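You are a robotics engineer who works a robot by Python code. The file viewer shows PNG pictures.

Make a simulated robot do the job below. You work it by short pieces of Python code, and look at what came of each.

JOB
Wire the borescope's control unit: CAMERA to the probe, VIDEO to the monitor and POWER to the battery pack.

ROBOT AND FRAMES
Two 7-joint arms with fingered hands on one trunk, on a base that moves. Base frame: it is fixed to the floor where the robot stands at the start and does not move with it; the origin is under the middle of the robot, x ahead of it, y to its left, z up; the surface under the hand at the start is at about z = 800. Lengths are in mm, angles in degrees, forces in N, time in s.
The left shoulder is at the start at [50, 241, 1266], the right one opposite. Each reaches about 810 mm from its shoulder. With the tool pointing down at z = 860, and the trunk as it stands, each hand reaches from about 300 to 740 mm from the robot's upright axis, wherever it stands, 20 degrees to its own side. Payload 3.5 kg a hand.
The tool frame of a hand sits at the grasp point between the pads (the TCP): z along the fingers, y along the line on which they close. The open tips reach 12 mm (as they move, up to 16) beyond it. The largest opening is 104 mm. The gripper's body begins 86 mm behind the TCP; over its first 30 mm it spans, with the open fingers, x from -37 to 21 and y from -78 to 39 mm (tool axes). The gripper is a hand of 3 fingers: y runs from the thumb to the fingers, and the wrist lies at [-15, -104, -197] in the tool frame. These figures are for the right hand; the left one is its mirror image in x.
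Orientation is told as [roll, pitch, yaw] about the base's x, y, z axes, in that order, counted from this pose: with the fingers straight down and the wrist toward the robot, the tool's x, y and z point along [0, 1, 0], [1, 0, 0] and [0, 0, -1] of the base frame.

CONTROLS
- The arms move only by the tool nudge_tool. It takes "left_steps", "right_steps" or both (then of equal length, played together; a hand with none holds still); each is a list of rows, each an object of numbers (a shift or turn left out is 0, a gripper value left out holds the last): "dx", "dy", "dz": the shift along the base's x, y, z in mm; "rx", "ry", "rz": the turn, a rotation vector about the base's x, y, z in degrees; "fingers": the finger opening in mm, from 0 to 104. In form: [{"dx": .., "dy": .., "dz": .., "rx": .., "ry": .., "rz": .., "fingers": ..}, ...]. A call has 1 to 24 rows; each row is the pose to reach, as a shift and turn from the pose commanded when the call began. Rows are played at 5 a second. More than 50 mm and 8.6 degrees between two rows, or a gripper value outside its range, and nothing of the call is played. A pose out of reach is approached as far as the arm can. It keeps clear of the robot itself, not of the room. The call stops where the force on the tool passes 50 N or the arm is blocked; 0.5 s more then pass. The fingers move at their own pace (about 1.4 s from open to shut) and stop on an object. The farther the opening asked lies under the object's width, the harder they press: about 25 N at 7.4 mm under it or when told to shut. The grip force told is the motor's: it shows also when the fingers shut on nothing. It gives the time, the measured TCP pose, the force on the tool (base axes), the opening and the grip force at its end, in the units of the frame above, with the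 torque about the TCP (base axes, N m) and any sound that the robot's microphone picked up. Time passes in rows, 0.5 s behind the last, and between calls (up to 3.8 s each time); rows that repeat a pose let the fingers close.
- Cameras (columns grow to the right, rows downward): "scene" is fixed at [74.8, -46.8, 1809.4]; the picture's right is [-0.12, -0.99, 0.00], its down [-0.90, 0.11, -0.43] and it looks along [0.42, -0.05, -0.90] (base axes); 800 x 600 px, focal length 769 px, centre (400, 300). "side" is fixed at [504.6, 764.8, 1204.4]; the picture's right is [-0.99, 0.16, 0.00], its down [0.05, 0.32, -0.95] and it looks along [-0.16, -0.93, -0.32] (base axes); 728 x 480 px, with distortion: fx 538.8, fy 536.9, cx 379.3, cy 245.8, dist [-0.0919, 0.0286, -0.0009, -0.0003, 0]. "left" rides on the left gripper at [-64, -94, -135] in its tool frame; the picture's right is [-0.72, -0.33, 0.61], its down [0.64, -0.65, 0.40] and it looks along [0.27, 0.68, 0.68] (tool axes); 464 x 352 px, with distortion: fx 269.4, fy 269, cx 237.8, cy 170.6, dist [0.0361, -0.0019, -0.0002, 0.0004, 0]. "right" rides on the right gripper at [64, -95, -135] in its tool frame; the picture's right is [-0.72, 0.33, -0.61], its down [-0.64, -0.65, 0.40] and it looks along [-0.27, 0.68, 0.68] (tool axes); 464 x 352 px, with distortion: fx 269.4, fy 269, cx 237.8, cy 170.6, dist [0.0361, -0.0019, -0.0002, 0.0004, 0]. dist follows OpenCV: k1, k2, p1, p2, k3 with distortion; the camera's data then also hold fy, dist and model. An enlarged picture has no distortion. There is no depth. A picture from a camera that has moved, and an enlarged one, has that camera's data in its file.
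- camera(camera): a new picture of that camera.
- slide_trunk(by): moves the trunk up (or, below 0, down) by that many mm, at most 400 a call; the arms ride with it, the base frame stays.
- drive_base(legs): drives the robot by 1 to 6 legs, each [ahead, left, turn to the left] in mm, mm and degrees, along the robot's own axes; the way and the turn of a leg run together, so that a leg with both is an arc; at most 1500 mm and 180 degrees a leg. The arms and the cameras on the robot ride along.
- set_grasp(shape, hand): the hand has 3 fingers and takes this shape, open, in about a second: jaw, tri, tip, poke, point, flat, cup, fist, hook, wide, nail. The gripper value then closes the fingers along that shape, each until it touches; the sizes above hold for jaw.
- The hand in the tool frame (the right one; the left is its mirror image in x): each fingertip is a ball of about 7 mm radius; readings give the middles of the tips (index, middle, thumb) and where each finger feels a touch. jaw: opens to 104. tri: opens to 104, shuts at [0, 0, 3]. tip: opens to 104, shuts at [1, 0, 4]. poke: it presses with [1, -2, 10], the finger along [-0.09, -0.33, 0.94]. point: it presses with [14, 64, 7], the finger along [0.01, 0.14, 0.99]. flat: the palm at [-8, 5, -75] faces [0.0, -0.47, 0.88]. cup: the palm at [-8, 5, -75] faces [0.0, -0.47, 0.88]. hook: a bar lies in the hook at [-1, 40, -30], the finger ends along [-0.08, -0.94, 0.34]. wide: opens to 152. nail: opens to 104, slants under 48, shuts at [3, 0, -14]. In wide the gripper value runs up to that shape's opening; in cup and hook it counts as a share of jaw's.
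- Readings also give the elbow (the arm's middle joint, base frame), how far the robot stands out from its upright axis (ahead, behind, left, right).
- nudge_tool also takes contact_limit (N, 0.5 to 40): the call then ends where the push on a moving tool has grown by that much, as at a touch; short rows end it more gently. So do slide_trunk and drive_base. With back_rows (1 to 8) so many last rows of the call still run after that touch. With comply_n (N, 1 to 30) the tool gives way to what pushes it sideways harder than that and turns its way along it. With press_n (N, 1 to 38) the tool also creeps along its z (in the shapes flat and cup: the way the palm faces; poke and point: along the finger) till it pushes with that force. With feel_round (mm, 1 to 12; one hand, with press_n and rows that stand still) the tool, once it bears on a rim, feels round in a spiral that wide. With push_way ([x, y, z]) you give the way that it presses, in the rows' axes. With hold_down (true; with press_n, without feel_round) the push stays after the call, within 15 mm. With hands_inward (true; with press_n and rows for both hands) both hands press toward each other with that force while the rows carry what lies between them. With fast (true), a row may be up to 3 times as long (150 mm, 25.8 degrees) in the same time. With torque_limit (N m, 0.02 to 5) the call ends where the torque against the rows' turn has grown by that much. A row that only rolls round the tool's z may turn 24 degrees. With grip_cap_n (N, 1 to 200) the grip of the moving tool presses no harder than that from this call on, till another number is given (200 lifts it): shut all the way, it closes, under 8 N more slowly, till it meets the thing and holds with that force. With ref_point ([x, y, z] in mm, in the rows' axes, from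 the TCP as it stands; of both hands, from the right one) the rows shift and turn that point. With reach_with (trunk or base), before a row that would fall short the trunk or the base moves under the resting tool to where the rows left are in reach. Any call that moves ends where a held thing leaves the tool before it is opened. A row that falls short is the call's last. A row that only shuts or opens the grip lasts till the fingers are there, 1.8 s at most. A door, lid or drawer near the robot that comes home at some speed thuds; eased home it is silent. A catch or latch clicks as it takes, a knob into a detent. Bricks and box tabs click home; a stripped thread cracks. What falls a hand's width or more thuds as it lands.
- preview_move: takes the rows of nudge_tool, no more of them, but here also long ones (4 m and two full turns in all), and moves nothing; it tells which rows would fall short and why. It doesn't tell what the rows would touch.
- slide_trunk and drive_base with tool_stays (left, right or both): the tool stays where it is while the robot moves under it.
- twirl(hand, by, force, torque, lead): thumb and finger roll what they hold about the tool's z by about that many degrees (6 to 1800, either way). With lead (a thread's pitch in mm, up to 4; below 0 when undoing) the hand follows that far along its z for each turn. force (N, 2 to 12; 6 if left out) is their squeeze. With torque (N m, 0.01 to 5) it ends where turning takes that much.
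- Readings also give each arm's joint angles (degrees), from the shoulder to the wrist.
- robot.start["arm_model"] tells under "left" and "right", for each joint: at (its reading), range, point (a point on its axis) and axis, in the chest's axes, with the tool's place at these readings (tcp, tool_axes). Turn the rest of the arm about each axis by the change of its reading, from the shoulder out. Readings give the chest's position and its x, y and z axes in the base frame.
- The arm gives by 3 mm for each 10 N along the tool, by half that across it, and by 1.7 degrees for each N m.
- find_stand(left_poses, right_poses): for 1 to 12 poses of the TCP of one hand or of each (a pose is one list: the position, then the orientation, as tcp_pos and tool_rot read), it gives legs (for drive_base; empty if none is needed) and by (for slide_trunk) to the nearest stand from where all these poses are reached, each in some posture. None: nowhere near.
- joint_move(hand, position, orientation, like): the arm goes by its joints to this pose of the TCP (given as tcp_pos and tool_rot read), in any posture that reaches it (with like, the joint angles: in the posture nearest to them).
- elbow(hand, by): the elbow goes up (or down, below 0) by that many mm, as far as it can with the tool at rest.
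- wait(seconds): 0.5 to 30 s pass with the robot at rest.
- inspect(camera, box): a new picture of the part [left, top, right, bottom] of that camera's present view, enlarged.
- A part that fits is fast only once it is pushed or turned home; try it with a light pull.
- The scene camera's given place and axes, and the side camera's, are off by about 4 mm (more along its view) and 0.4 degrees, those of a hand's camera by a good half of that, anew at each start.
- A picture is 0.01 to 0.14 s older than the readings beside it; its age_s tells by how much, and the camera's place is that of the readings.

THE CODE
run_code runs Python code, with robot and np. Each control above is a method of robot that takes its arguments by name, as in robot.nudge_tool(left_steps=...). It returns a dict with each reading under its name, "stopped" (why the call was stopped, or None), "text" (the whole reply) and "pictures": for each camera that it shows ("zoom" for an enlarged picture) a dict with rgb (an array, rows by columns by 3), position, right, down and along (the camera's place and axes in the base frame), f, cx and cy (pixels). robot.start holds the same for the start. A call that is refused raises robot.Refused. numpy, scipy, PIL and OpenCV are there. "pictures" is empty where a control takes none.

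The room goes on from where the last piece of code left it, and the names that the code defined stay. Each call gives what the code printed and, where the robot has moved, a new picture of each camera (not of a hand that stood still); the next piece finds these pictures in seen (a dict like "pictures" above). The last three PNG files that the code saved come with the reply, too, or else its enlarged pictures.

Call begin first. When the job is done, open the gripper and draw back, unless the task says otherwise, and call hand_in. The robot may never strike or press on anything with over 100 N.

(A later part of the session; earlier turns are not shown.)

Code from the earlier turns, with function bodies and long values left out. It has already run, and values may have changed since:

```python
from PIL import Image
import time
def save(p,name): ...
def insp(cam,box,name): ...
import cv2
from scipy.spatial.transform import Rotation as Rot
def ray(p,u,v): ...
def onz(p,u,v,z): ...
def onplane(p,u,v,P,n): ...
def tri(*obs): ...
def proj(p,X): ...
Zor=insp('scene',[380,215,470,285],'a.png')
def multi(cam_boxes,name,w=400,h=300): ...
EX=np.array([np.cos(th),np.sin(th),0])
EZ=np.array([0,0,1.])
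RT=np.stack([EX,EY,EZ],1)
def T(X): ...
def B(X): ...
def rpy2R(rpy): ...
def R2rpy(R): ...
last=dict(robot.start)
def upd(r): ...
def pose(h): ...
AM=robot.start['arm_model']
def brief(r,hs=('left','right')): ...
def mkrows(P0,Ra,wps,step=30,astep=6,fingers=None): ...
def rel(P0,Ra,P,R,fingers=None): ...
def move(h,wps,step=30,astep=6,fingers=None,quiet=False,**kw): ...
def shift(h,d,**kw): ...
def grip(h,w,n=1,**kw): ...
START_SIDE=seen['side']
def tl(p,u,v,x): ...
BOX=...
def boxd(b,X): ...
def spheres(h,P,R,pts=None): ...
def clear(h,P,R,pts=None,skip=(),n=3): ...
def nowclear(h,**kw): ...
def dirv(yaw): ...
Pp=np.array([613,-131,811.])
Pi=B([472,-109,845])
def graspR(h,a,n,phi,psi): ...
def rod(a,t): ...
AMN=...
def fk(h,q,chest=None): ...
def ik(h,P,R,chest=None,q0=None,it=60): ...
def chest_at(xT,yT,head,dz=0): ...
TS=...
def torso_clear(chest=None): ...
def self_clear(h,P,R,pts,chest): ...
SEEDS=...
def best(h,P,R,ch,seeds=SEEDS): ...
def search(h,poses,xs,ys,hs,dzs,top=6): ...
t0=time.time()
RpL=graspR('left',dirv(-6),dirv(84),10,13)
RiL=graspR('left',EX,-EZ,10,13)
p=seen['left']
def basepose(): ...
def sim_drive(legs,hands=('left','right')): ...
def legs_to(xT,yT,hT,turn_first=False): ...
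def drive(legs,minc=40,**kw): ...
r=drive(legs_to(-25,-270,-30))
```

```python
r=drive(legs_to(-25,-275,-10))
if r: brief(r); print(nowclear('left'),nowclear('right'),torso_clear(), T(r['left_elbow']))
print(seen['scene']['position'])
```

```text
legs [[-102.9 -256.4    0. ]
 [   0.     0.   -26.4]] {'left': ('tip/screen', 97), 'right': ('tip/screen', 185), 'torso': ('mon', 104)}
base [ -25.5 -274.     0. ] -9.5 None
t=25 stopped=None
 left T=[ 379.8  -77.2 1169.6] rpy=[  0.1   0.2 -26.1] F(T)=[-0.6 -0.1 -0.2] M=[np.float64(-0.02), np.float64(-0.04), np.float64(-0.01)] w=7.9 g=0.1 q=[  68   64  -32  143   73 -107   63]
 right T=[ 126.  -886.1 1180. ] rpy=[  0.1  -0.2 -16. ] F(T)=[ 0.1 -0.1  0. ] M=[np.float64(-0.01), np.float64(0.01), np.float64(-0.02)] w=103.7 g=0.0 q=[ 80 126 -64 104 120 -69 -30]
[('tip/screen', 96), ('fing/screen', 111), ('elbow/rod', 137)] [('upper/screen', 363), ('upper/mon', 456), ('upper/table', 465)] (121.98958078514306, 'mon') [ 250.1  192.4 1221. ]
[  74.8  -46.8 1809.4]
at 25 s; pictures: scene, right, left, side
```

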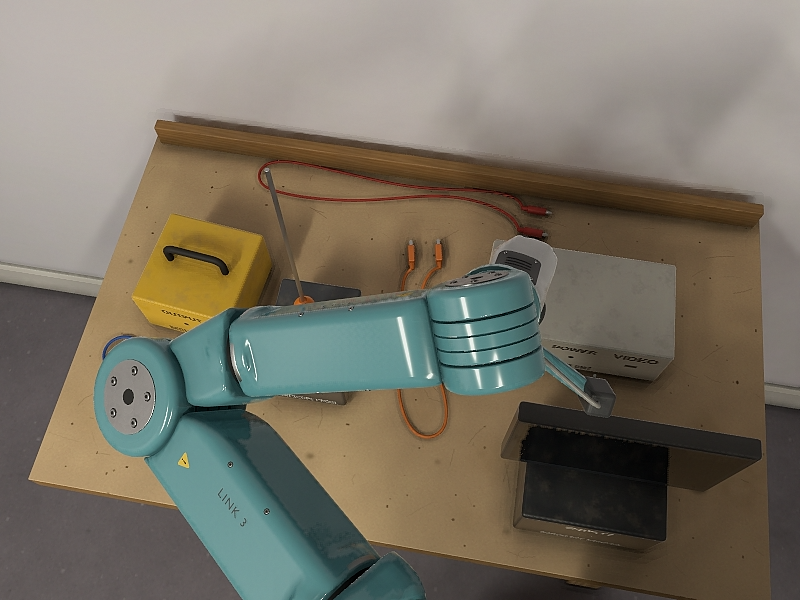

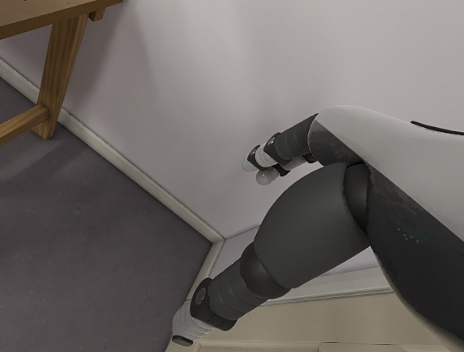

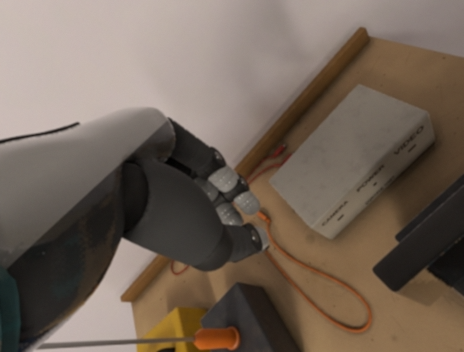

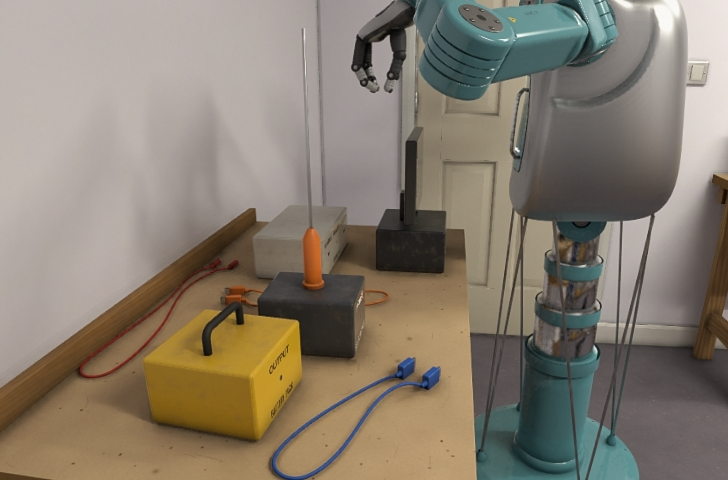

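```python
def simpath(h,wps,chest=None,q=None,skip=('tip','fing'),verbose=False):
    P0,Ra=pose(h); q=np.array(last[h+'_joint angles'] if q is None else q,float)
    wps=[(P0 if P is None else P,Ra if R is None else R) for P,R in wps]
    worst=('',1e9); emax=0; wf=('',1e9)
    for P,R in mkrows(P0,Ra,wps,25,5):
        q,e=ik(h,P,R,chest,q,20); emax=max(emax,e); p,r,pts,_=fk(h,q,chest); c=clear(h,p,r,pts,skip=skip,n=1)[0]
        c2=clear(h,p,r,None,skip=('hand','cam','wrist','flange'),n=1)[0]
        if verbose: print(T(P),np.round(q).astype(int),round(e),c,c2,T(pts[3]))
        if c[1]<worst[1]: worst=c
        if c2[1]<wf[1]: wf=c2
    return worst,wf,round(emax,1),np.round(q).astype(int)
def gmove(h,wps,minc=15,chunk=4,step=25,astep=6,fingers=None,force=False,**kw):
    s=simpath(h,wps); print('sim',s)
    if (s[0][1]<minc or s[2]>5) and not force: print('NOT MOVED'); return None
    P0,Ra=pose(h); wps=[(P0 if P is None else P,Ra if R is None else R) for P,R in wps]
    rows=mkrows(P0,Ra,wps,step,astep)
    while rows:
        ch,rows=rows[:chunk],rows[chunk:]
        # look ahead from the true joint angles
        q=np.array(last[h+'_joint angles'],float)
        for P,R in ch:
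            q,e=ik(h,P,R,None,q,20); p,r_,pts,_=fk(h,q); c=clear(h,p,r_,pts,skip=('tip','fing','hand','cam','wrist','flange'),n=1)[0]
            if c[1]<minc: print('HALT ahead',c); brief(last,(h,)); return None
        r=upd(robot.nudge_tool(**{h+'_steps':[rel(P0,Ra,P,R,fingers) for P,R in ch]},**kw))
        P0,Ra=ch[-1]; err=np.linalg.norm(np.array(r[h+'_tcp_pos'])-P0)
        if r['stopped'] or err>8: print('!! err',err,r['text']); return None
    brief(r,(h,)); print(' clear',nowclear(h),'elbow',T(r[h+'_elbow'])); return r
r=gmove('left',[(B([480,-100,1150]),rpy2R([0,0,0])),(B([580,-60,1080]),rpy2R([0,0,20]))],minc=30)
```

```text
sim (('elbow/rod', 69), ('tip/screen', 98), np.float64(0.0), array([  79,   44,  -65,   96,   42, -105,   85]))
t=29 stopped=None
 left T=[ 579.9  -60.2 1079.6] rpy=[ 0.1 -0.1 20.2] F(T)=[ 0.6  0.9 -0.5] M=[np.float64(0.0), np.float64(0.02), np.float64(0.01)] w=7.9 g=0.0 q=[  85   45  -74   96   46 -101   89]
 clear [('elbow/rod', 66), ('upper/rod', 76), ('fore/rod', 79)] elbow [ 319.1  110.7 1230. ]
at 29 s; pictures: scene, left, side
```

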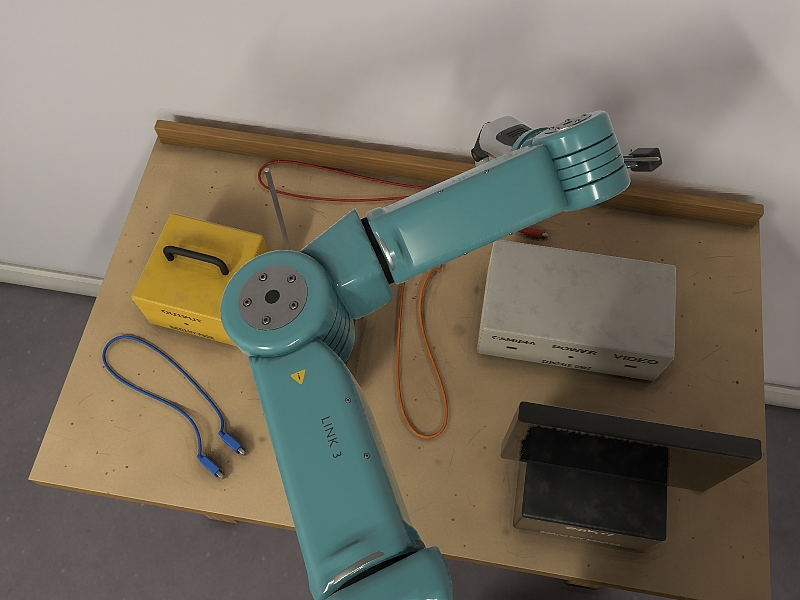

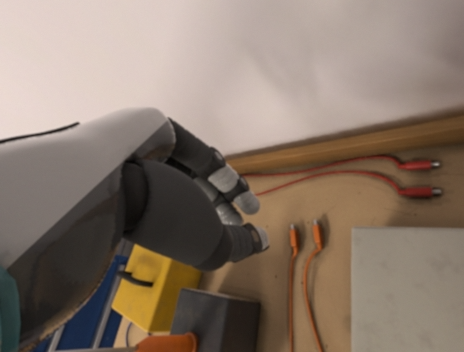

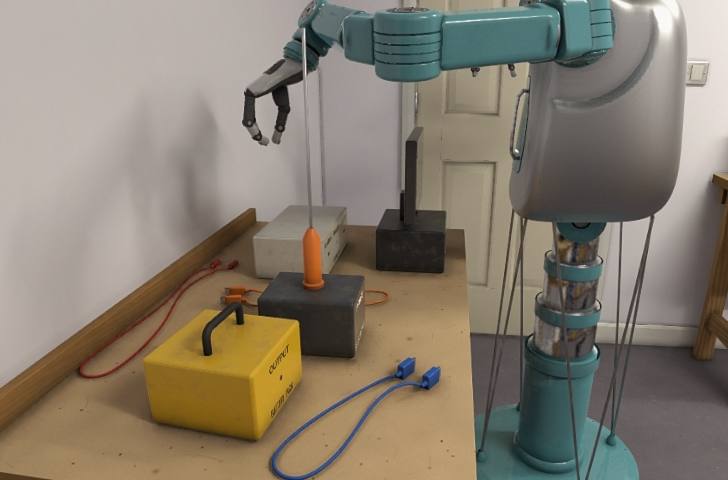

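```python
r=drive([[0,0,-19.]])
print(nowclear('left'),torso_clear())
RpL=graspR('left',dirv(-6),dirv(84),10,13)
Pp=np.array([613,-131,811.])
wps=[(B([620,-50,1030]),rpy2R([0,-5,55])),(Pp+[0,0,120],RpL),(Pp+[0,0,50],RpL)]
print(simpath('left',wps+[(Pp,RpL)],verbose=True))
```

```text
legs [[  0.   0. -19.]] {'left': ('elbow/rod', 52), 'right': ('upper/screen', 367), 'torso': ('mon', 113)}
base [ -26.1 -276.2    0. ] -28.6 None
[('elbow/rod', 110), ('upper/rod', 120), ('upper/screen', 120)] (113.91964585458084, 'mon')
[ 618.3 -249.9 1074.5] [  84   47  -74   97   46 -103   92] 0 ('elbow/rod', 101) ('fing/wall', 143) [ 425.5  -15.1 1230.5]
[ 618.5 -229.9 1070.1] [  83   49  -74   98   45 -105   96] 0 ('elbow/rod', 92) ('fing/wall', 144) [ 422.9   -6.  1228.7]
[ 618.7 -209.9 1065.6] [  83   51  -74   99   45 -107   99] 0 ('elbow/rod', 84) ('fing/wall', 145) [ 420.1    2.7 1227. ]
[ 618.8 -189.9 1061.2] [  82   52  -74   99   45 -109  102] 0 ('elbow/rod', 76) ('fing/wall', 146) [ 417.1   11.1 1225.4]
[ 619.  -169.9 1056.7] [  81   54  -74   99   45 -110  105] 0 ('elbow/rod', 69) ('fing/wall', 148) [ 414.    19.2 1223.9]
[ 619.2 -149.9 1052.3] [  80   56  -74   99   45 -112  108] 0 ('elbow/rod', 63) ('fing/wall', 149) [ 410.7   27.  1222.5]
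[ 619.3 -129.9 1047.8] [  79   57  -73   98   45 -113  111] 0 ('elbow/rod', 57) ('tip/cu', 149) [ 407.4   34.3 1221.3]
[ 619.5 -110.  1043.4] [  81   59  -76   97   47 -113  114] 0 ('elbow/rod', 51) ('tip/cu', 145) [ 404.6   41.9 1226.2]
[ 619.7  -90.  1038.9] [  82   60  -79   96   48 -113  118] 0 ('elbow/rod', 45) ('tip/cu', 140) [ 401.5   49.2 1230. ]
[ 619.8  -70.  1034.5] [  83   62  -81   95   49 -113  121] 0 ('elbow/rod', 41) ('tip/cu', 136) [ 398.7   55.3 1232.9]
[ 620.  -50. 1030.] [  83   63  -83   93   51 -113  124] 0 ('elbow/rod', 38) ('tip/cu', 131) [ 395.9   60.8 1234.7]
[ 620.7  -35.8 1015.9] [  81   63  -83   91   50 -112  127] 0 ('elbow/rod', 37) ('tip/cu', 118) [ 394.7   61.7 1229.3]
[ 621.4  -21.5 1001.7] [  79   63  -84   89   49 -112  131] 0 ('elbow/rod', 38) ('tip/cu', 107) [ 393.7   62.1 1223.8]
[622.1  -7.3 987.6] [  78   63  -85   86   48 -111  135] 0 ('elbow/rod', 38) ('tip/cu', 98) [ 393.1   61.6 1218.2]
[622.8   6.9 973.4] [  76   62  -85   83   48 -110  138] 0 ('elbow/rod', 40) ('tip/cu', 94) [ 392.8   60.1 1212.2]
[623.5  21.1 959.3] [  74   62  -85   80   48 -109  142] 0 ('elbow/rod', 42) ('tip/cu', 93) [ 392.8   57.6 1205.9]
[624.2  35.4 945.1] [  72   61  -85   76   48 -108  145] 0 ('elbow/rod', 45) ('fing/cu', 95) [ 393.2   54.  1199.2]
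[624.9  49.6 931. ] [  70   59  -86   71   48 -107  148] 0 ('elbow/rod', 49) ('fing/probe', 94) [ 394.    49.  1191.9]
[624.9  49.6 907.7] [  68   57  -86   68   47 -104  149] 0 ('elbow/rod', 55) ('fing/cu', 80) [ 394.9   41.2 1181.5]
[624.9  49.6 884.3] [  66   55  -87   64   47 -101  149] 0 ('elbow/rod', 63) ('fing/cu', 67) [ 395.5   31.9 1170.5]
[624.9  49.6 861. ] [ 64  52 -87  59  47 -98 149] 0 ('hand/cu', 44) ('tip/table', 51) [ 395.8   20.9 1158.6]
[624.9  49.6 836. ] [ 62  49 -88  53  47 -94 149] 0 ('hand/cu', 21) ('tip/table', 26) [ 395.3    6.7 1144.8]
[624.9  49.6 811. ] [ 60  45 -88  46  47 -90 148] 0 ('hand/cu', -2) ('tip/table', 1) [ 393.8  -11.3 1129.6]
(('hand/cu', -2), ('tip/table', 1), np.float64(0.5), array([ 60,  45, -88,  46,  47, -90, 148]))
at 30 s; pictures: scene, right, left, side
```

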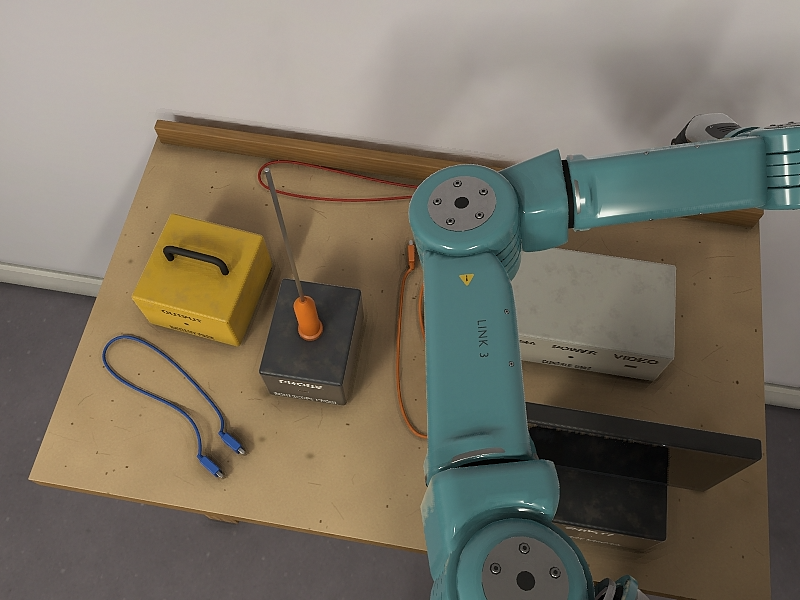

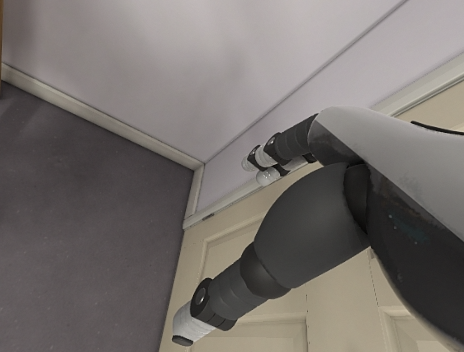

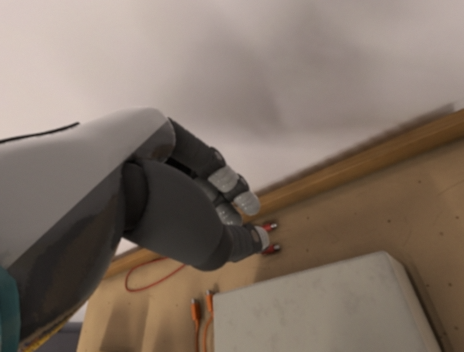

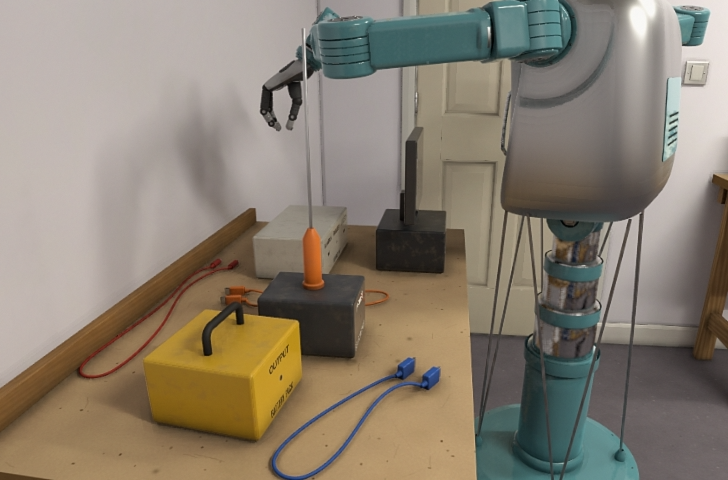

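```python
wps=[(B([630,-120,990]),rpy2R([-3,-5,45])),(B([628,0,930]),rpy2R([-8,-11,75])),(Pp+[0,0,60],RpL)]
r=gmove('left',wps,minc=25,chunk=3,fingers=24)
print(last['left_fingertips'])
```

```text
sim (('hand/cu', 54), ('tip/cu', 51), np.float64(0.0), array([  58,   53,  -75,   61,   40, -102,  146]))
t=36 stopped=None
 left T=[621.6  48.9 871.4] rpy=[-10.  -12.8  86.1] F(T)=[ 0.3  0.6 -0.1] M=[np.float64(0.01), np.float64(0.01), np.float64(-0.02)] w=23.2 g=0.1 q=[  57   53  -73   62   39 -103  146]
 clear [('hand/cu', 54), ('fing/cu', 61), ('tip/table', 62)] elbow [ 386.9   31.1 1145.5]
[[-5.8, 18.8, 3.8], [11.0, 19.5, 4.4], [0.1, -19.8, 3.3]]
at 37 s; pictures: scene, left, side
```

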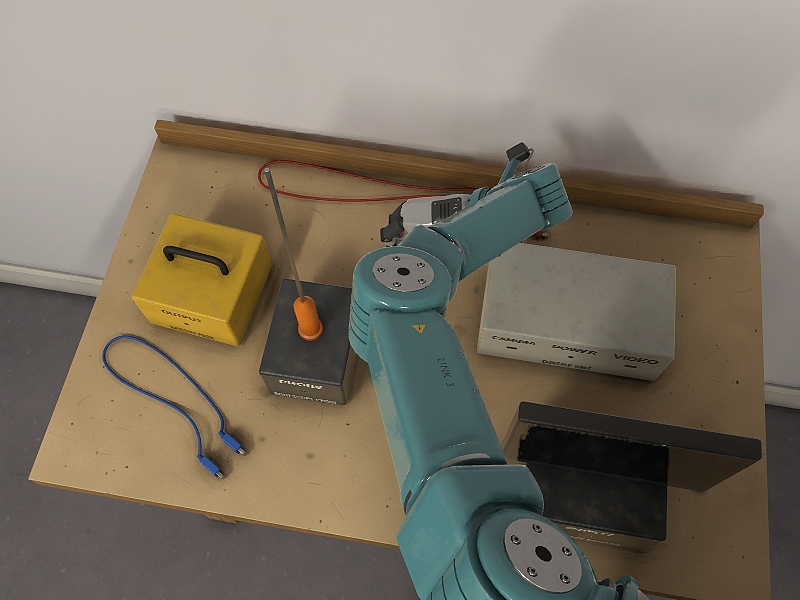

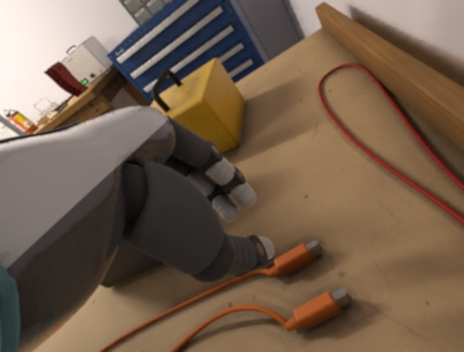

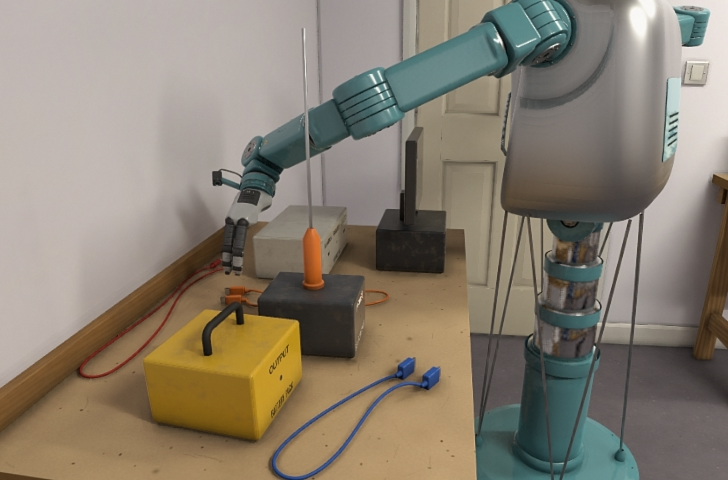

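```python
A1=insp('left',[255,225,365,335],'a.png')
A2=insp('left',[195,160,295,280],'b.png')
A3=insp('side',[190,230,280,315],'c.png')
P,R=pose('left')
for p in (A2,A3): print([proj(p,P+R@np.array(t)) for t in last['left_fingertips']],p['f'])
```

```text
[array([233.8, 115.3]), array([183.3, 156.9]), array([277. , 270.9])] 798.5
[array([331.6, 223.2]), array([386.9, 233.1]), array([373.1, 206.3])] 2987.6
at 37 s; pictures: a.png, b.png, c.png
```

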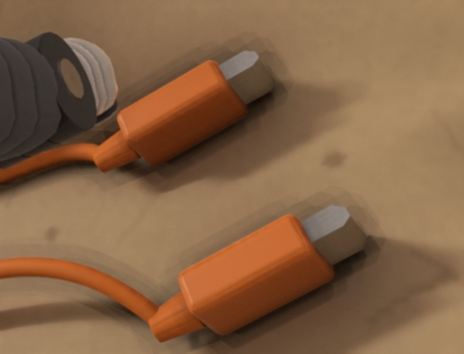

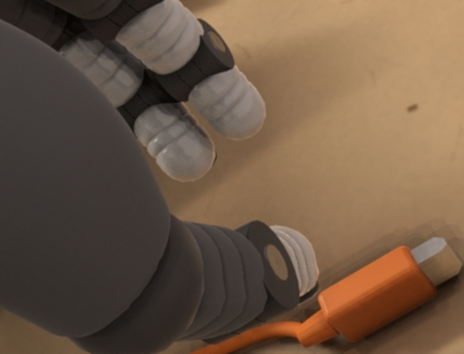

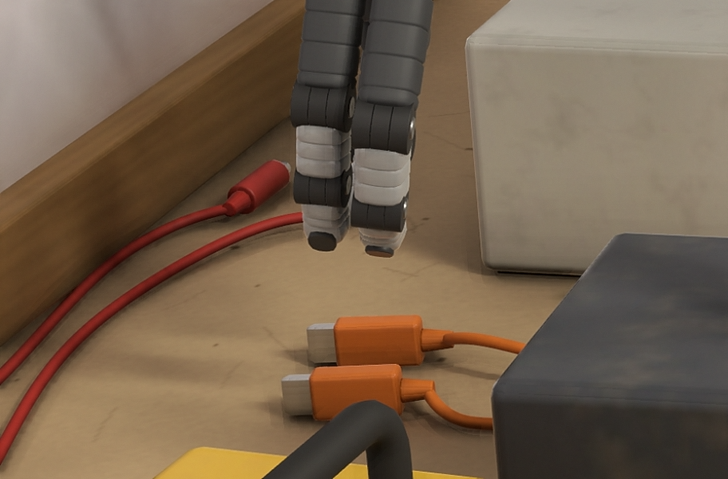

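```python
from PIL import ImageDraw
PL={'or':dict(L=28,t=4.5,w=8.5,bl=9,bt=2.25,bw=6),'bl':dict(L=28,t=4.5,w=9.5,bl=9,bt=2.25,bw=7)}
def plug_edges(k):
    d=PL[k];E=[]
    def box(x0,x1,t,w):
        c=[np.array([x,s*t,u*w]) for x in(x0,x1) for s,u in[(-1,-1),(1,-1),(1,1),(-1,1)]]
        for i in range(4): E.extend([(c[i],c[(i+1)%4]),(c[4+i],c[4+(i+1)%4]),(c[i],c[4+i])])
    box(-d['L'],0,d['t'],d['w']); box(0,d['bl'],d['bt'],d['bw']); E.append((np.array([-d['L'],0,0]),np.array([-d['L']-10,0,0])))
    return np.array(E)
def overlay(p,segs=(),pts=(),circ=(),s=2,crop=None,gam=1.0):
    a=np.asarray(p['rgb']).astype(float)/255; a=(a**gam*255).astype(np.uint8)
    im=Image.fromarray(a); im=im.resize((im.width*s,im.height*s),Image.BICUBIC); d=ImageDraw.Draw(im)
    f=lambda X:(proj(p,X)+0.0)*s
    for a,b in segs: d.line([tuple(f(a)),tuple(f(b))],fill=(0,255,255),width=1)
    for X in pts:
        u,v=f(X); d.line([u-5,v,u+5,v],fill=(255,255,0)); d.line([u,v-5,u,v+5],fill=(255,255,0))
    for X,r in circ:
        u,v=f(X); rr=r*p['f']*s/((X-p['position'])@p['along']); d.ellipse([u-rr,v-rr,u+rr,v+rr],outline=(0,255,0))
    return im.crop([c*s for c in crop]) if crop else im
def psegs(k,O,Rp): return [(O+Rp@a,O+Rp@b) for a,b in plug_edges(k)]
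def tips(h):
    P,R=pose(h); return [(P+R@np.array(t),7) for t in last[h+'_fingertips']]
def Rz(a): return Rot.from_euler('z',a,degrees=True).as_matrix()
print(tri((A1,257,55),(A3,283,378)),tri((A1,223,73),(A3,311,376)),tri((A1,347,210),(A3,308,327)),tri((A1,306,230),(A3,335,325)))
print(tri((A1,257,55),(Zor,279,215)),tri((A1,223,73),(Zor,280,256)))
OL=np.array([627.5,-132.6,806.5]); OR=np.array([624,-172.8,806.5])
sg=psegs('or',OL,Rz(-5.5))+psegs('or',OR,Rz(-5.5))
overlay(A1,sg).save('a.png'); overlay(A3,sg,circ=tips('left'),crop=[250,170,500,440],s=3).save('b.png'); overlay(A2,sg,circ=tips('left')).save('c.png')
```

```text
(array([ 639.1, -130.6,  814.9]), array([0.1, 0.1])) (array([ 630.4, -129.7,  815.4]), array([0.1, 0.1])) (array([ 635.6, -170.1,  815.3]), array([0.1, 0.1])) (array([ 626.9, -169.2,  815.8]), array([0.2, 0.2]))
(array([ 637.5, -132. ,  814.4]), array([2.3, 2.3])) (array([ 628.9, -131.1,  814.9]), array([2.2, 2.2]))
at 37 s; pictures: a.png, b.png, c.png
```

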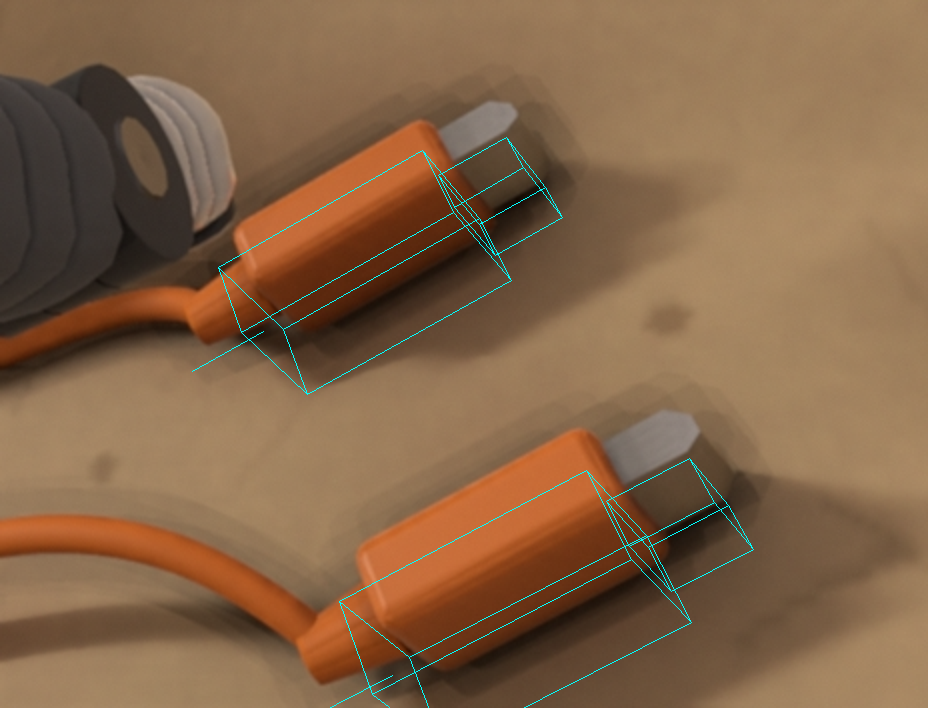

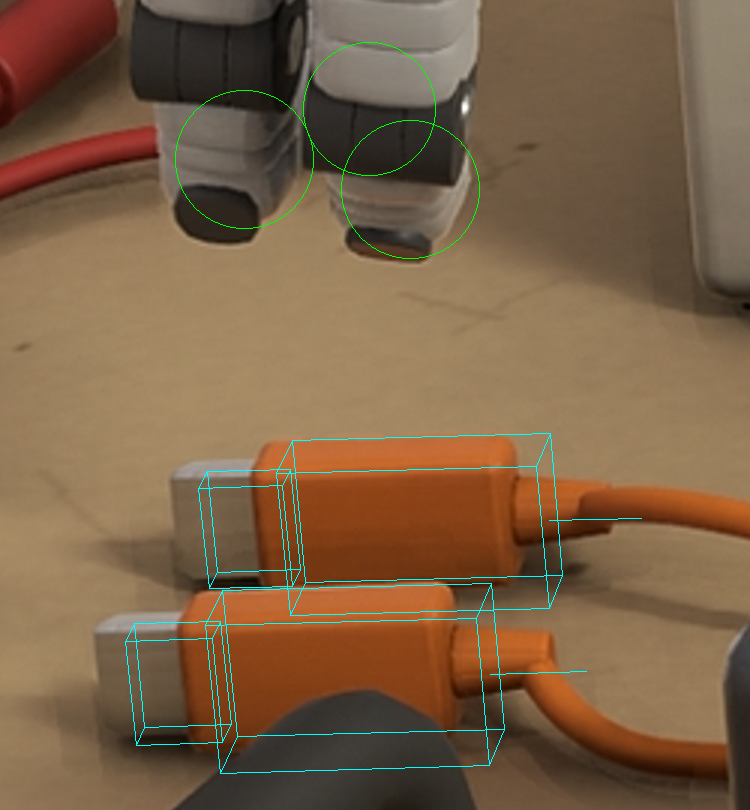

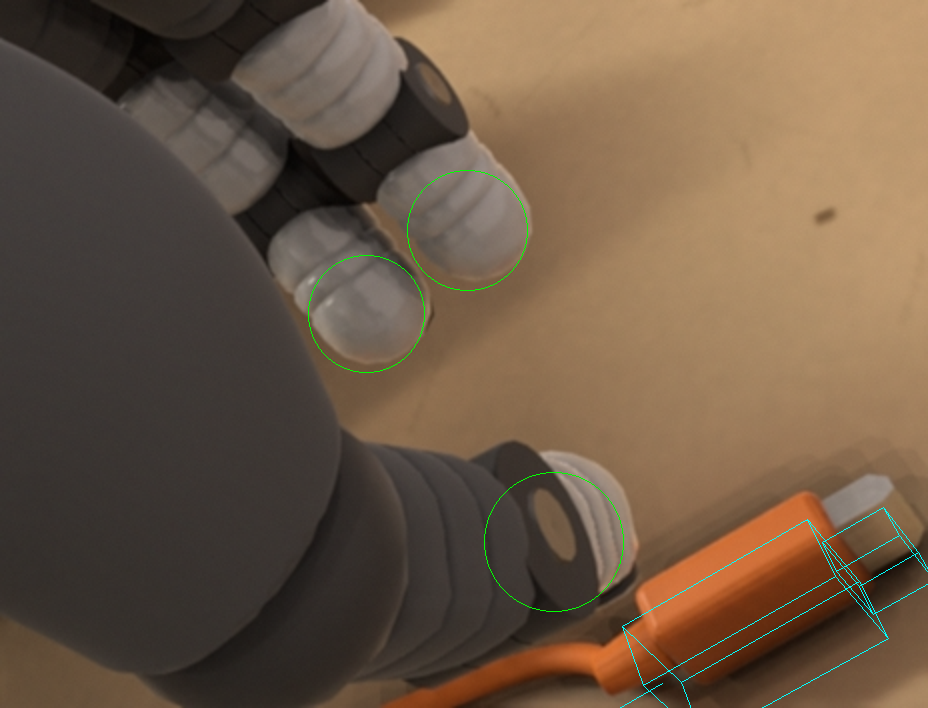

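```python
PL['or'].update(L=27.5,w=8.25,bl=8.8)
Pt=np.array([610,-95,830.])
r=gmove('left',[(Pt+[0,0,30],RpL),(Pt,RpL)],minc=10,fingers=16)
P,R=pose('left')
r=upd(robot.nudge_tool(left_steps=[{'dz':-2.0*i} for i in range(1,13)],contact_limit=2)); print(r['text'])
P,R=pose('left'); print([c for c,_ in tips('left')])
```

```text
sim (('flange/cu', 33), ('tip/table', 20), np.float64(0.4), array([ 52,  54, -74,  58,  39, -95, 147]))
t=38 stopped=None
 left T=[614.4  83.8 829.7] rpy=[-10.1 -12.8  86.1] F(T)=[ 0.3 -1.  -0.7] M=[np.float64(-0.01), np.float64(0.0), np.float64(0.0)] w=16.6 g=0.1 q=[ 52  53 -73  57  38 -95 146]
 clear [('tip/table', 21), ('fing/table', 33), ('flange/cu', 34)] elbow [ 375.1   37.5 1130.8]
t: 40.1
left_tcp_pos: [611.3, -95.7, 816.1]
left_tool_rot: [-10.3, -12.8, 86.2]
left_wrist_force: [-0.1, 0.1, 0.1]
left_moment: [0.02, -0.01, -0.03]
left_width: 16.5
left_gripper_force: 0.1
left_shape: jaw
left_fingertips: [[-6.2, 14.2, 4.1], [11.3, 15.3, 4.7], [0.5, -16.0, 2.8]]
left_joint angles: [51.9, 50.8, -74.7, 53.1, 38.7, -91.8, 146.3]
left_elbow: [365.7, -82.6, 1127.1]
right_tcp_pos: [-339.0, -842.4, 1180.7]
right_tool_rot: [0.2, -0.2, -35.2]
right_wrist_force: [1.1, 0.6, -0.4]
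right_moment: [-0.01, 0.0, -0.01]
right_width: 103.7
right_gripper_force: 0.1
right_shape: jaw
right_fingertips: [[5.9, 58.3, 2.3], [-10.1, 59.5, 4.0], [0.9, -59.5, 1.4]]
right_joint angles: [80.5, 126.1, -64.2, 104.2, 120.1, -68.9, -30.5]
right_elbow: [-526.4, -538.8, 1314.2]
left joints allow a turn about the tool's z of: [130.0, -20.0]
trunk travel left (down, up): [-361.0, 393.0]
robot x, y, heading: [-103.9, -257.2, -45.2]
stands out: [532.0, 240.0, 654.0, 664.0]
chest position: [-82.4, -277.1, 1265.7]
chest axes: [[0.702, -0.7072, -0.084], [0.7097, 0.7045, 0.0001], [0.0591, -0.0597, 0.9965]]
stopped in row 9 (left hand): the force on the tool changed by as much as was asked; the commanded pose now lies on the row's line, as far along as the tool got
[array([619.1, -81.7, 816.4]), array([602.1, -78.7, 813. ]), array([ 610.3, -110.6,  809.8])]
at 40 s; pictures: scene, left, side
```

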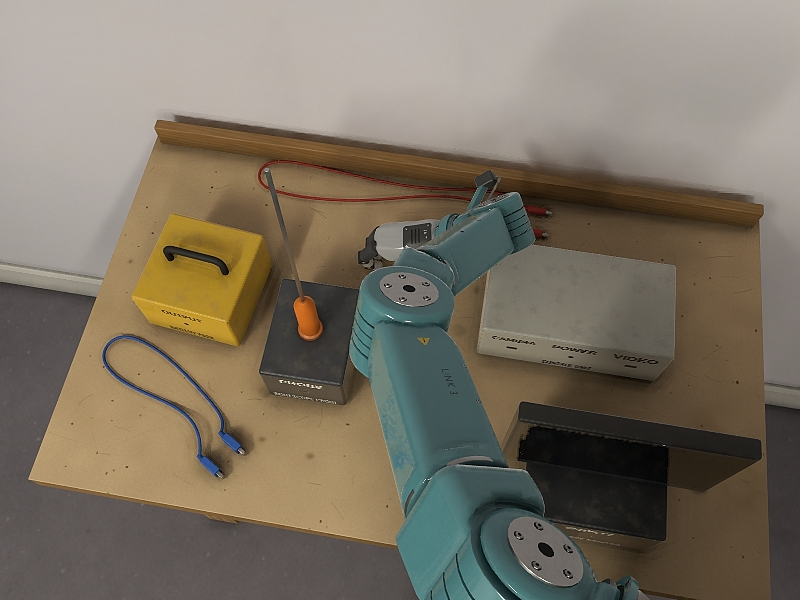

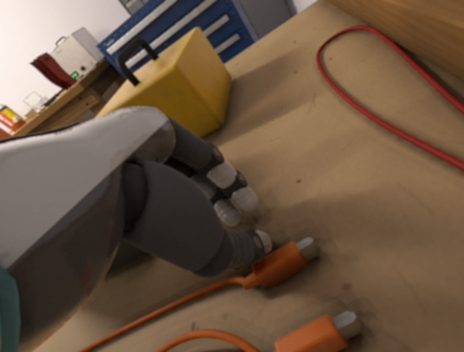

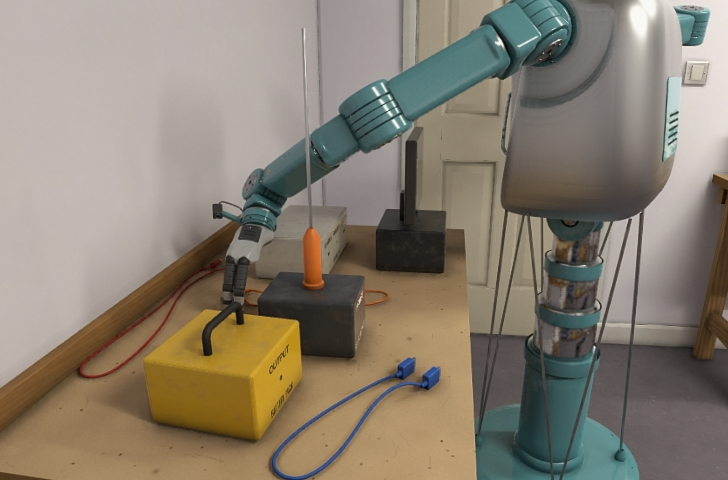

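```python
A4=insp('left',[235,215,335,295],'a.png')
A5=insp('left',[200,165,280,245],'b.png')
CAMOFF={'left':np.array([0.45,-1.13]),'right':np.array([0.,0.])}
def cor(p,h):
    q=dict(p); q['position']=np.array(p['position'])-CAMOFF[h][0]*np.array(p['right'])-CAMOFF[h][1]*np.array(p['down']); return q
OL=np.array([629,-130.3,808.25])
overlay(cor(A4,'left'),psegs('or',OL,Rz(-5.5))).save('a.png'); overlay(cor(A5,'left'),circ=tips('left')).save('b.png')
overlay(cor(A1,'left'),psegs('or',OL,Rz(-5.5))+psegs('or',OL+[-3.5,-39.8,0],Rz(-5.5))).save('c.png')
r=shift('left',[0,0,18])
```

```text
t=41 stopped=None
 left T=[613.5  83.1 833.6] rpy=[-10.3 -12.8  86.2] F(T)=[-0.5 -0.4  0. ] M=[np.float64(0.0), np.float64(0.01), np.float64(-0.01)] w=16.5 g=0.0 q=[ 53  54 -74  58  39 -95 146]
at 41 s; pictures: scene, left, side, a.png, b.png, c.png
```

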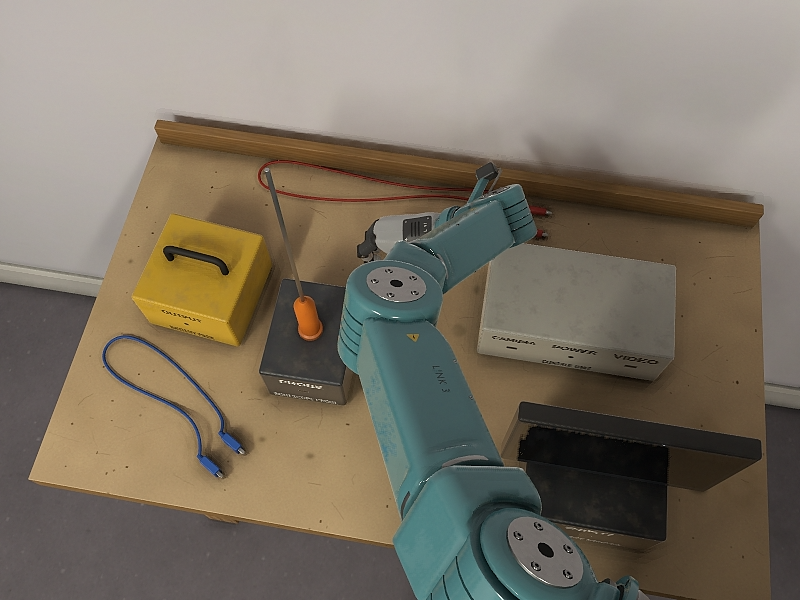

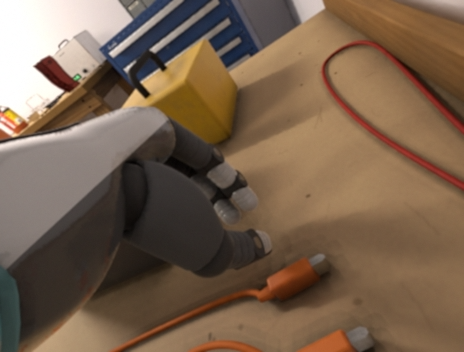

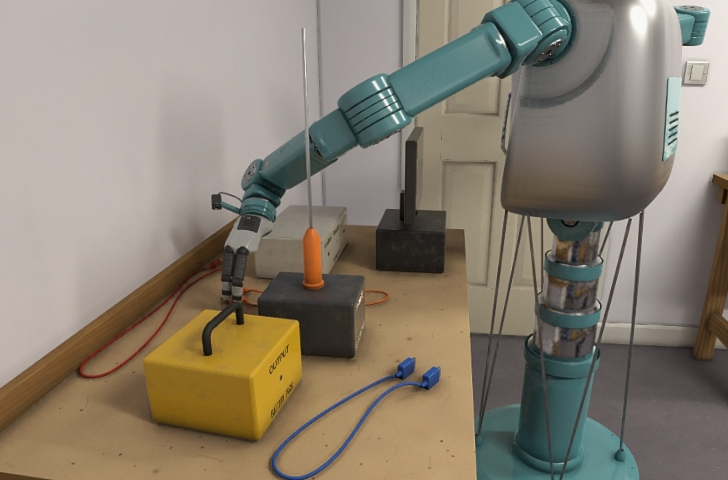

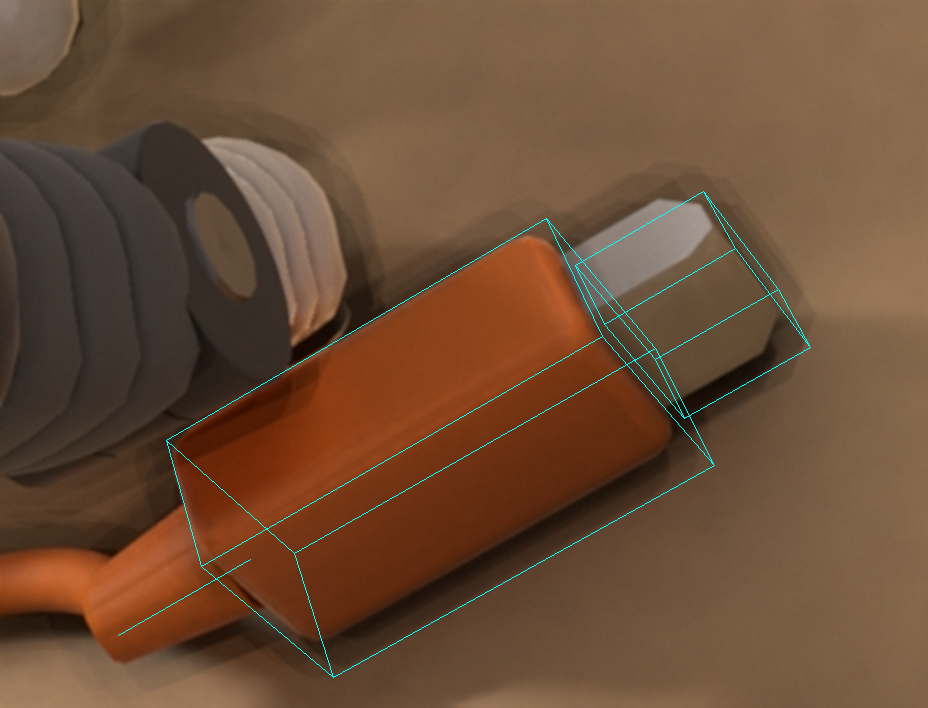

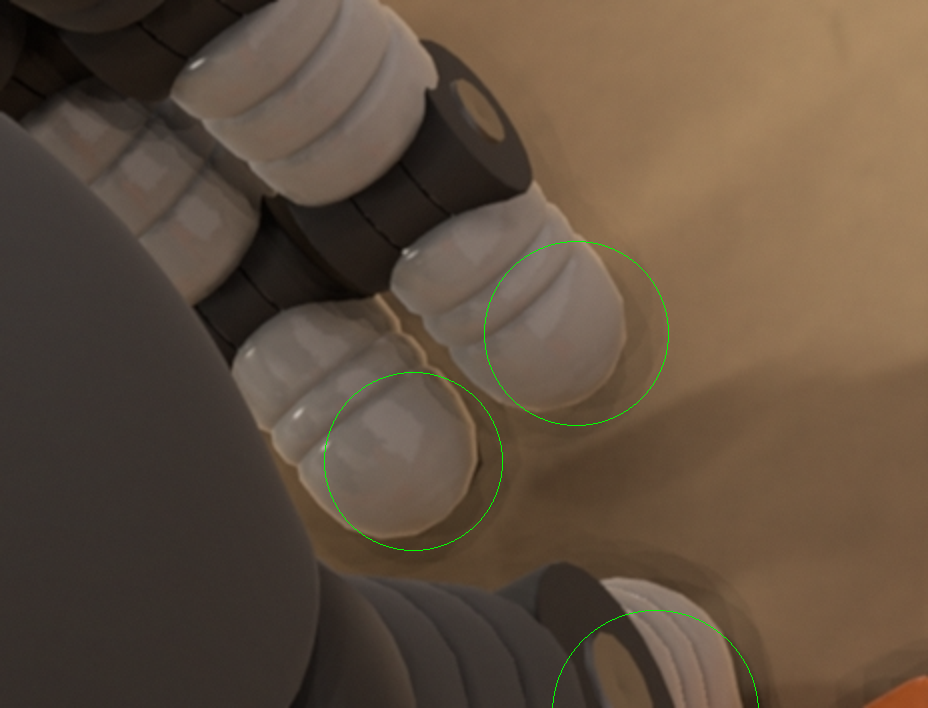

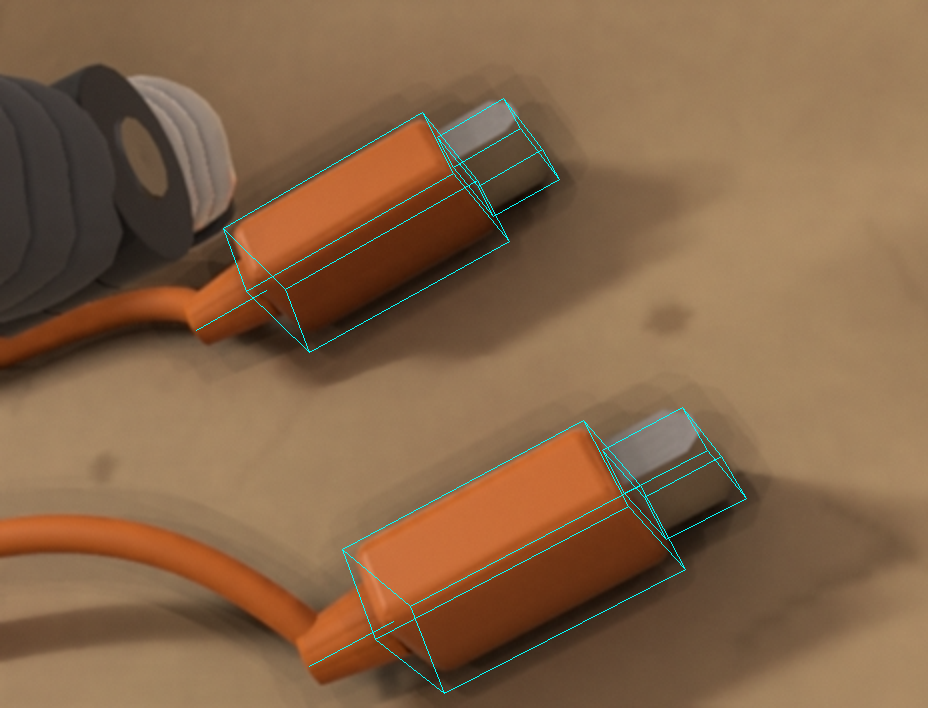

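```python
def toolcam(p,P,R):
    q=dict(p); q['position']=R.T@(np.array(p['position'])-P)
    for k in('right','down','along'): q[k]=R.T@np.array(p[k])
    return q
CT={'left':dict(position=np.array([-64,-94,-135.]))}
Pn,Rn=pose('left'); ct=toolcam(seen['left'],Pn,Rn); print(ct['position'],ct['right']*100,ct['down']*100,ct['along']*100)
CT['left']=ct
def tc(p,h='left'):
    # a picture's camera in tool axes (zoom keeps the axes)
    q=dict(p)
    for k in('position','right','down','along'): q[k]=CT[h][k]
    return q
print(np.array(A5['along'])@np.array(A4['along']))
for p,obs in[(A5,[((-6,15.2,3.7),(268.5,160)),((11,15.2,4),(194,225))]),(A2,[((-6,18.8,3.7),(235,110.5)),((11,18.8,4),(185.5,152.5))])]:
    for X,uv in obs:
        q=tc(p); d=(np.array(X)-q['position'])@q['along']; print((np.array(uv)-proj(q,X))*d/q['f'])
```

```text
[ -63.5  -92.6 -135.5] [-71.9 -32.7  61.3] [ 64.1 -65.2  40.5] [26.7 68.4 67.9]
0.99991677
[-1.6 -2.2]
[-1.1 -2.4]
[-1.9 -2.2]
[-1.5 -2.7]
at 41 s; pictures: none, as the robot has not moved
```

```python
CT['left']['position']=np.array([-64,-94,-135.]); CAMOFF['left']=np.array([-0.4,-1.6])
def hc(p,h):
    # hand picture, corrected, in tool axes
    return cor(tc(p,h),h)
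a=dirv(-5.5);n=dirv(84.5); OL=np.array([629.3,-130.8,808.25])
RpL=graspR('left',a,n,9,13)
Pg=OL-15.5*a-0.7*n; Pg[2]=832
r=gmove('left',[(Pg,RpL)],minc=5)
r=upd(robot.wait(seconds=0.5)); print(r['left_tcp_pos'],Pg)
A6=insp('left',[215,185,335,300],'a.png'); P,R=pose('left')
overlay(hc(A6,'left'),psegs('or',R.T@(OL-P),R.T@Rz(-5.5))).save('a.png')
```

```text
sim (('hand/cu', 18), ('tip/table', 22), np.float64(0.0), array([ 56,  47, -74,  50,  38, -96, 144]))
t=42 stopped=None
 left T=[624.9  50.  832.7] rpy=[ -9.3 -12.9  86.8] F(T)=[ 0.1 -0.2  0.5] M=[np.float64(-0.01), np.float64(-0.02), np.float64(-0.02)] w=16.5 g=0.0 q=[ 56  46 -74  50  38 -96 144]
 clear [('hand/cu', 16), ('tip/table', 21), ('flange/cu', 26)] elbow [ 390.1    0.6 1129.6]
[613.1, -130.2, 832.7] [ 613.8 -130.   832. ]
at 42 s; pictures: scene, left, side, a.png
```

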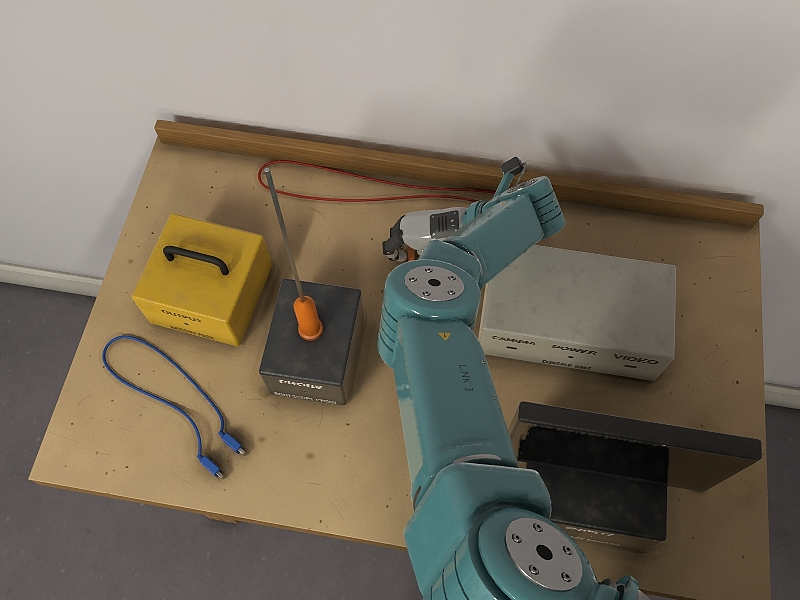

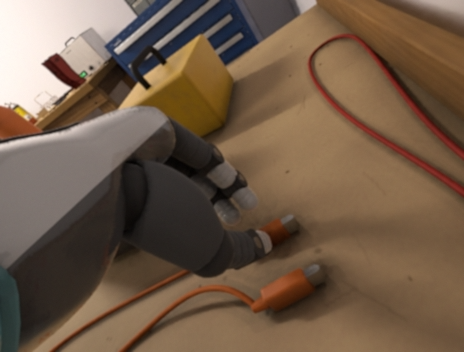

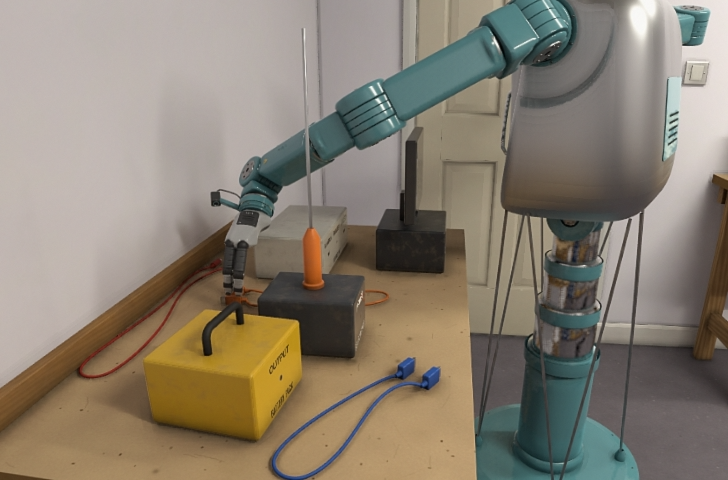

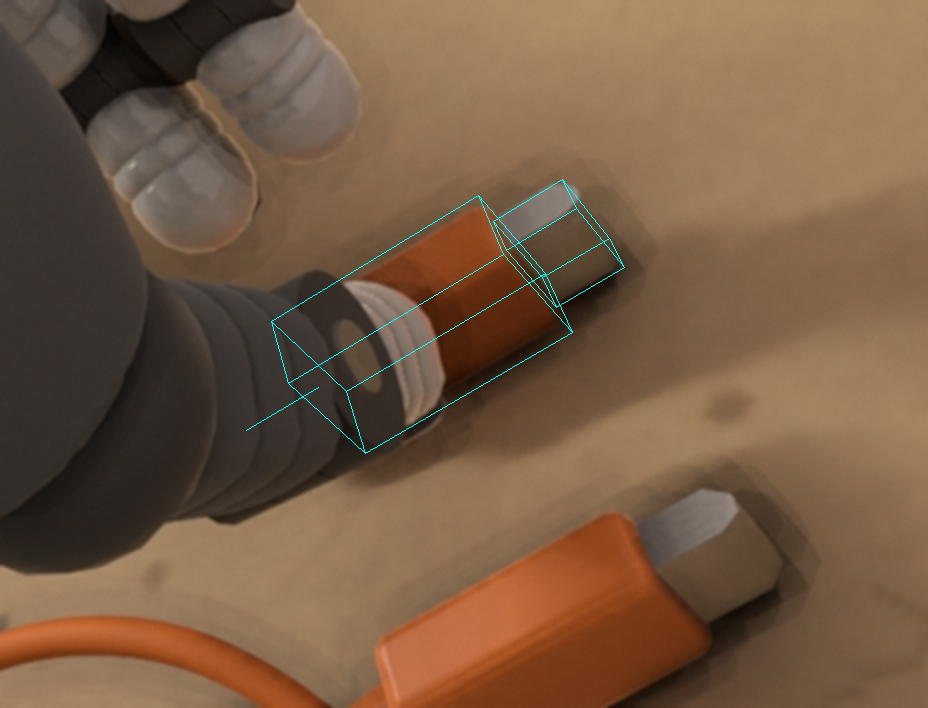

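```python
r=upd(robot.nudge_tool(left_steps=[{'dx':1.0,'dz':-3}]+[{'dx':1.0,'dz':-4-1.2*i} for i in range(1,13)],contact_limit=2)); brief(r,('left',)); print(r['left_tcp_pos'],[k for k in r if 'touch' in k])
A6=insp('left',[215,175,315,275],'a.png'); P,R=pose('left')
overlay(hc(A6,'left'),psegs('or',R.T@(OL-P),R.T@Rz(-5.5))).save('a.png')
A7=insp('side',[205,255,285,315],'b.png')
A8=insp('side',[215,195,315,285],'c.png')
```

```text
t=46 stopped=stopped in row 13 (left hand): the force on the tool changed by as much as was asked; the commanded pose now lies on the row's line, as far along as the tool got
 left T=[627.1  52.2 816. ] rpy=[ -9.4 -12.8  86.8] F(T)=[1.3 0.3 0.6] M=[np.float64(-0.04), np.float64(-0.01), np.float64(-0.03)] w=16.5 g=0.0 q=[ 55  43 -74  44  37 -93 143]
[615.9, -129.1, 816.0] ['left_touch']
at 45 s; pictures: scene, left, side, a.png, b.png, c.png
```

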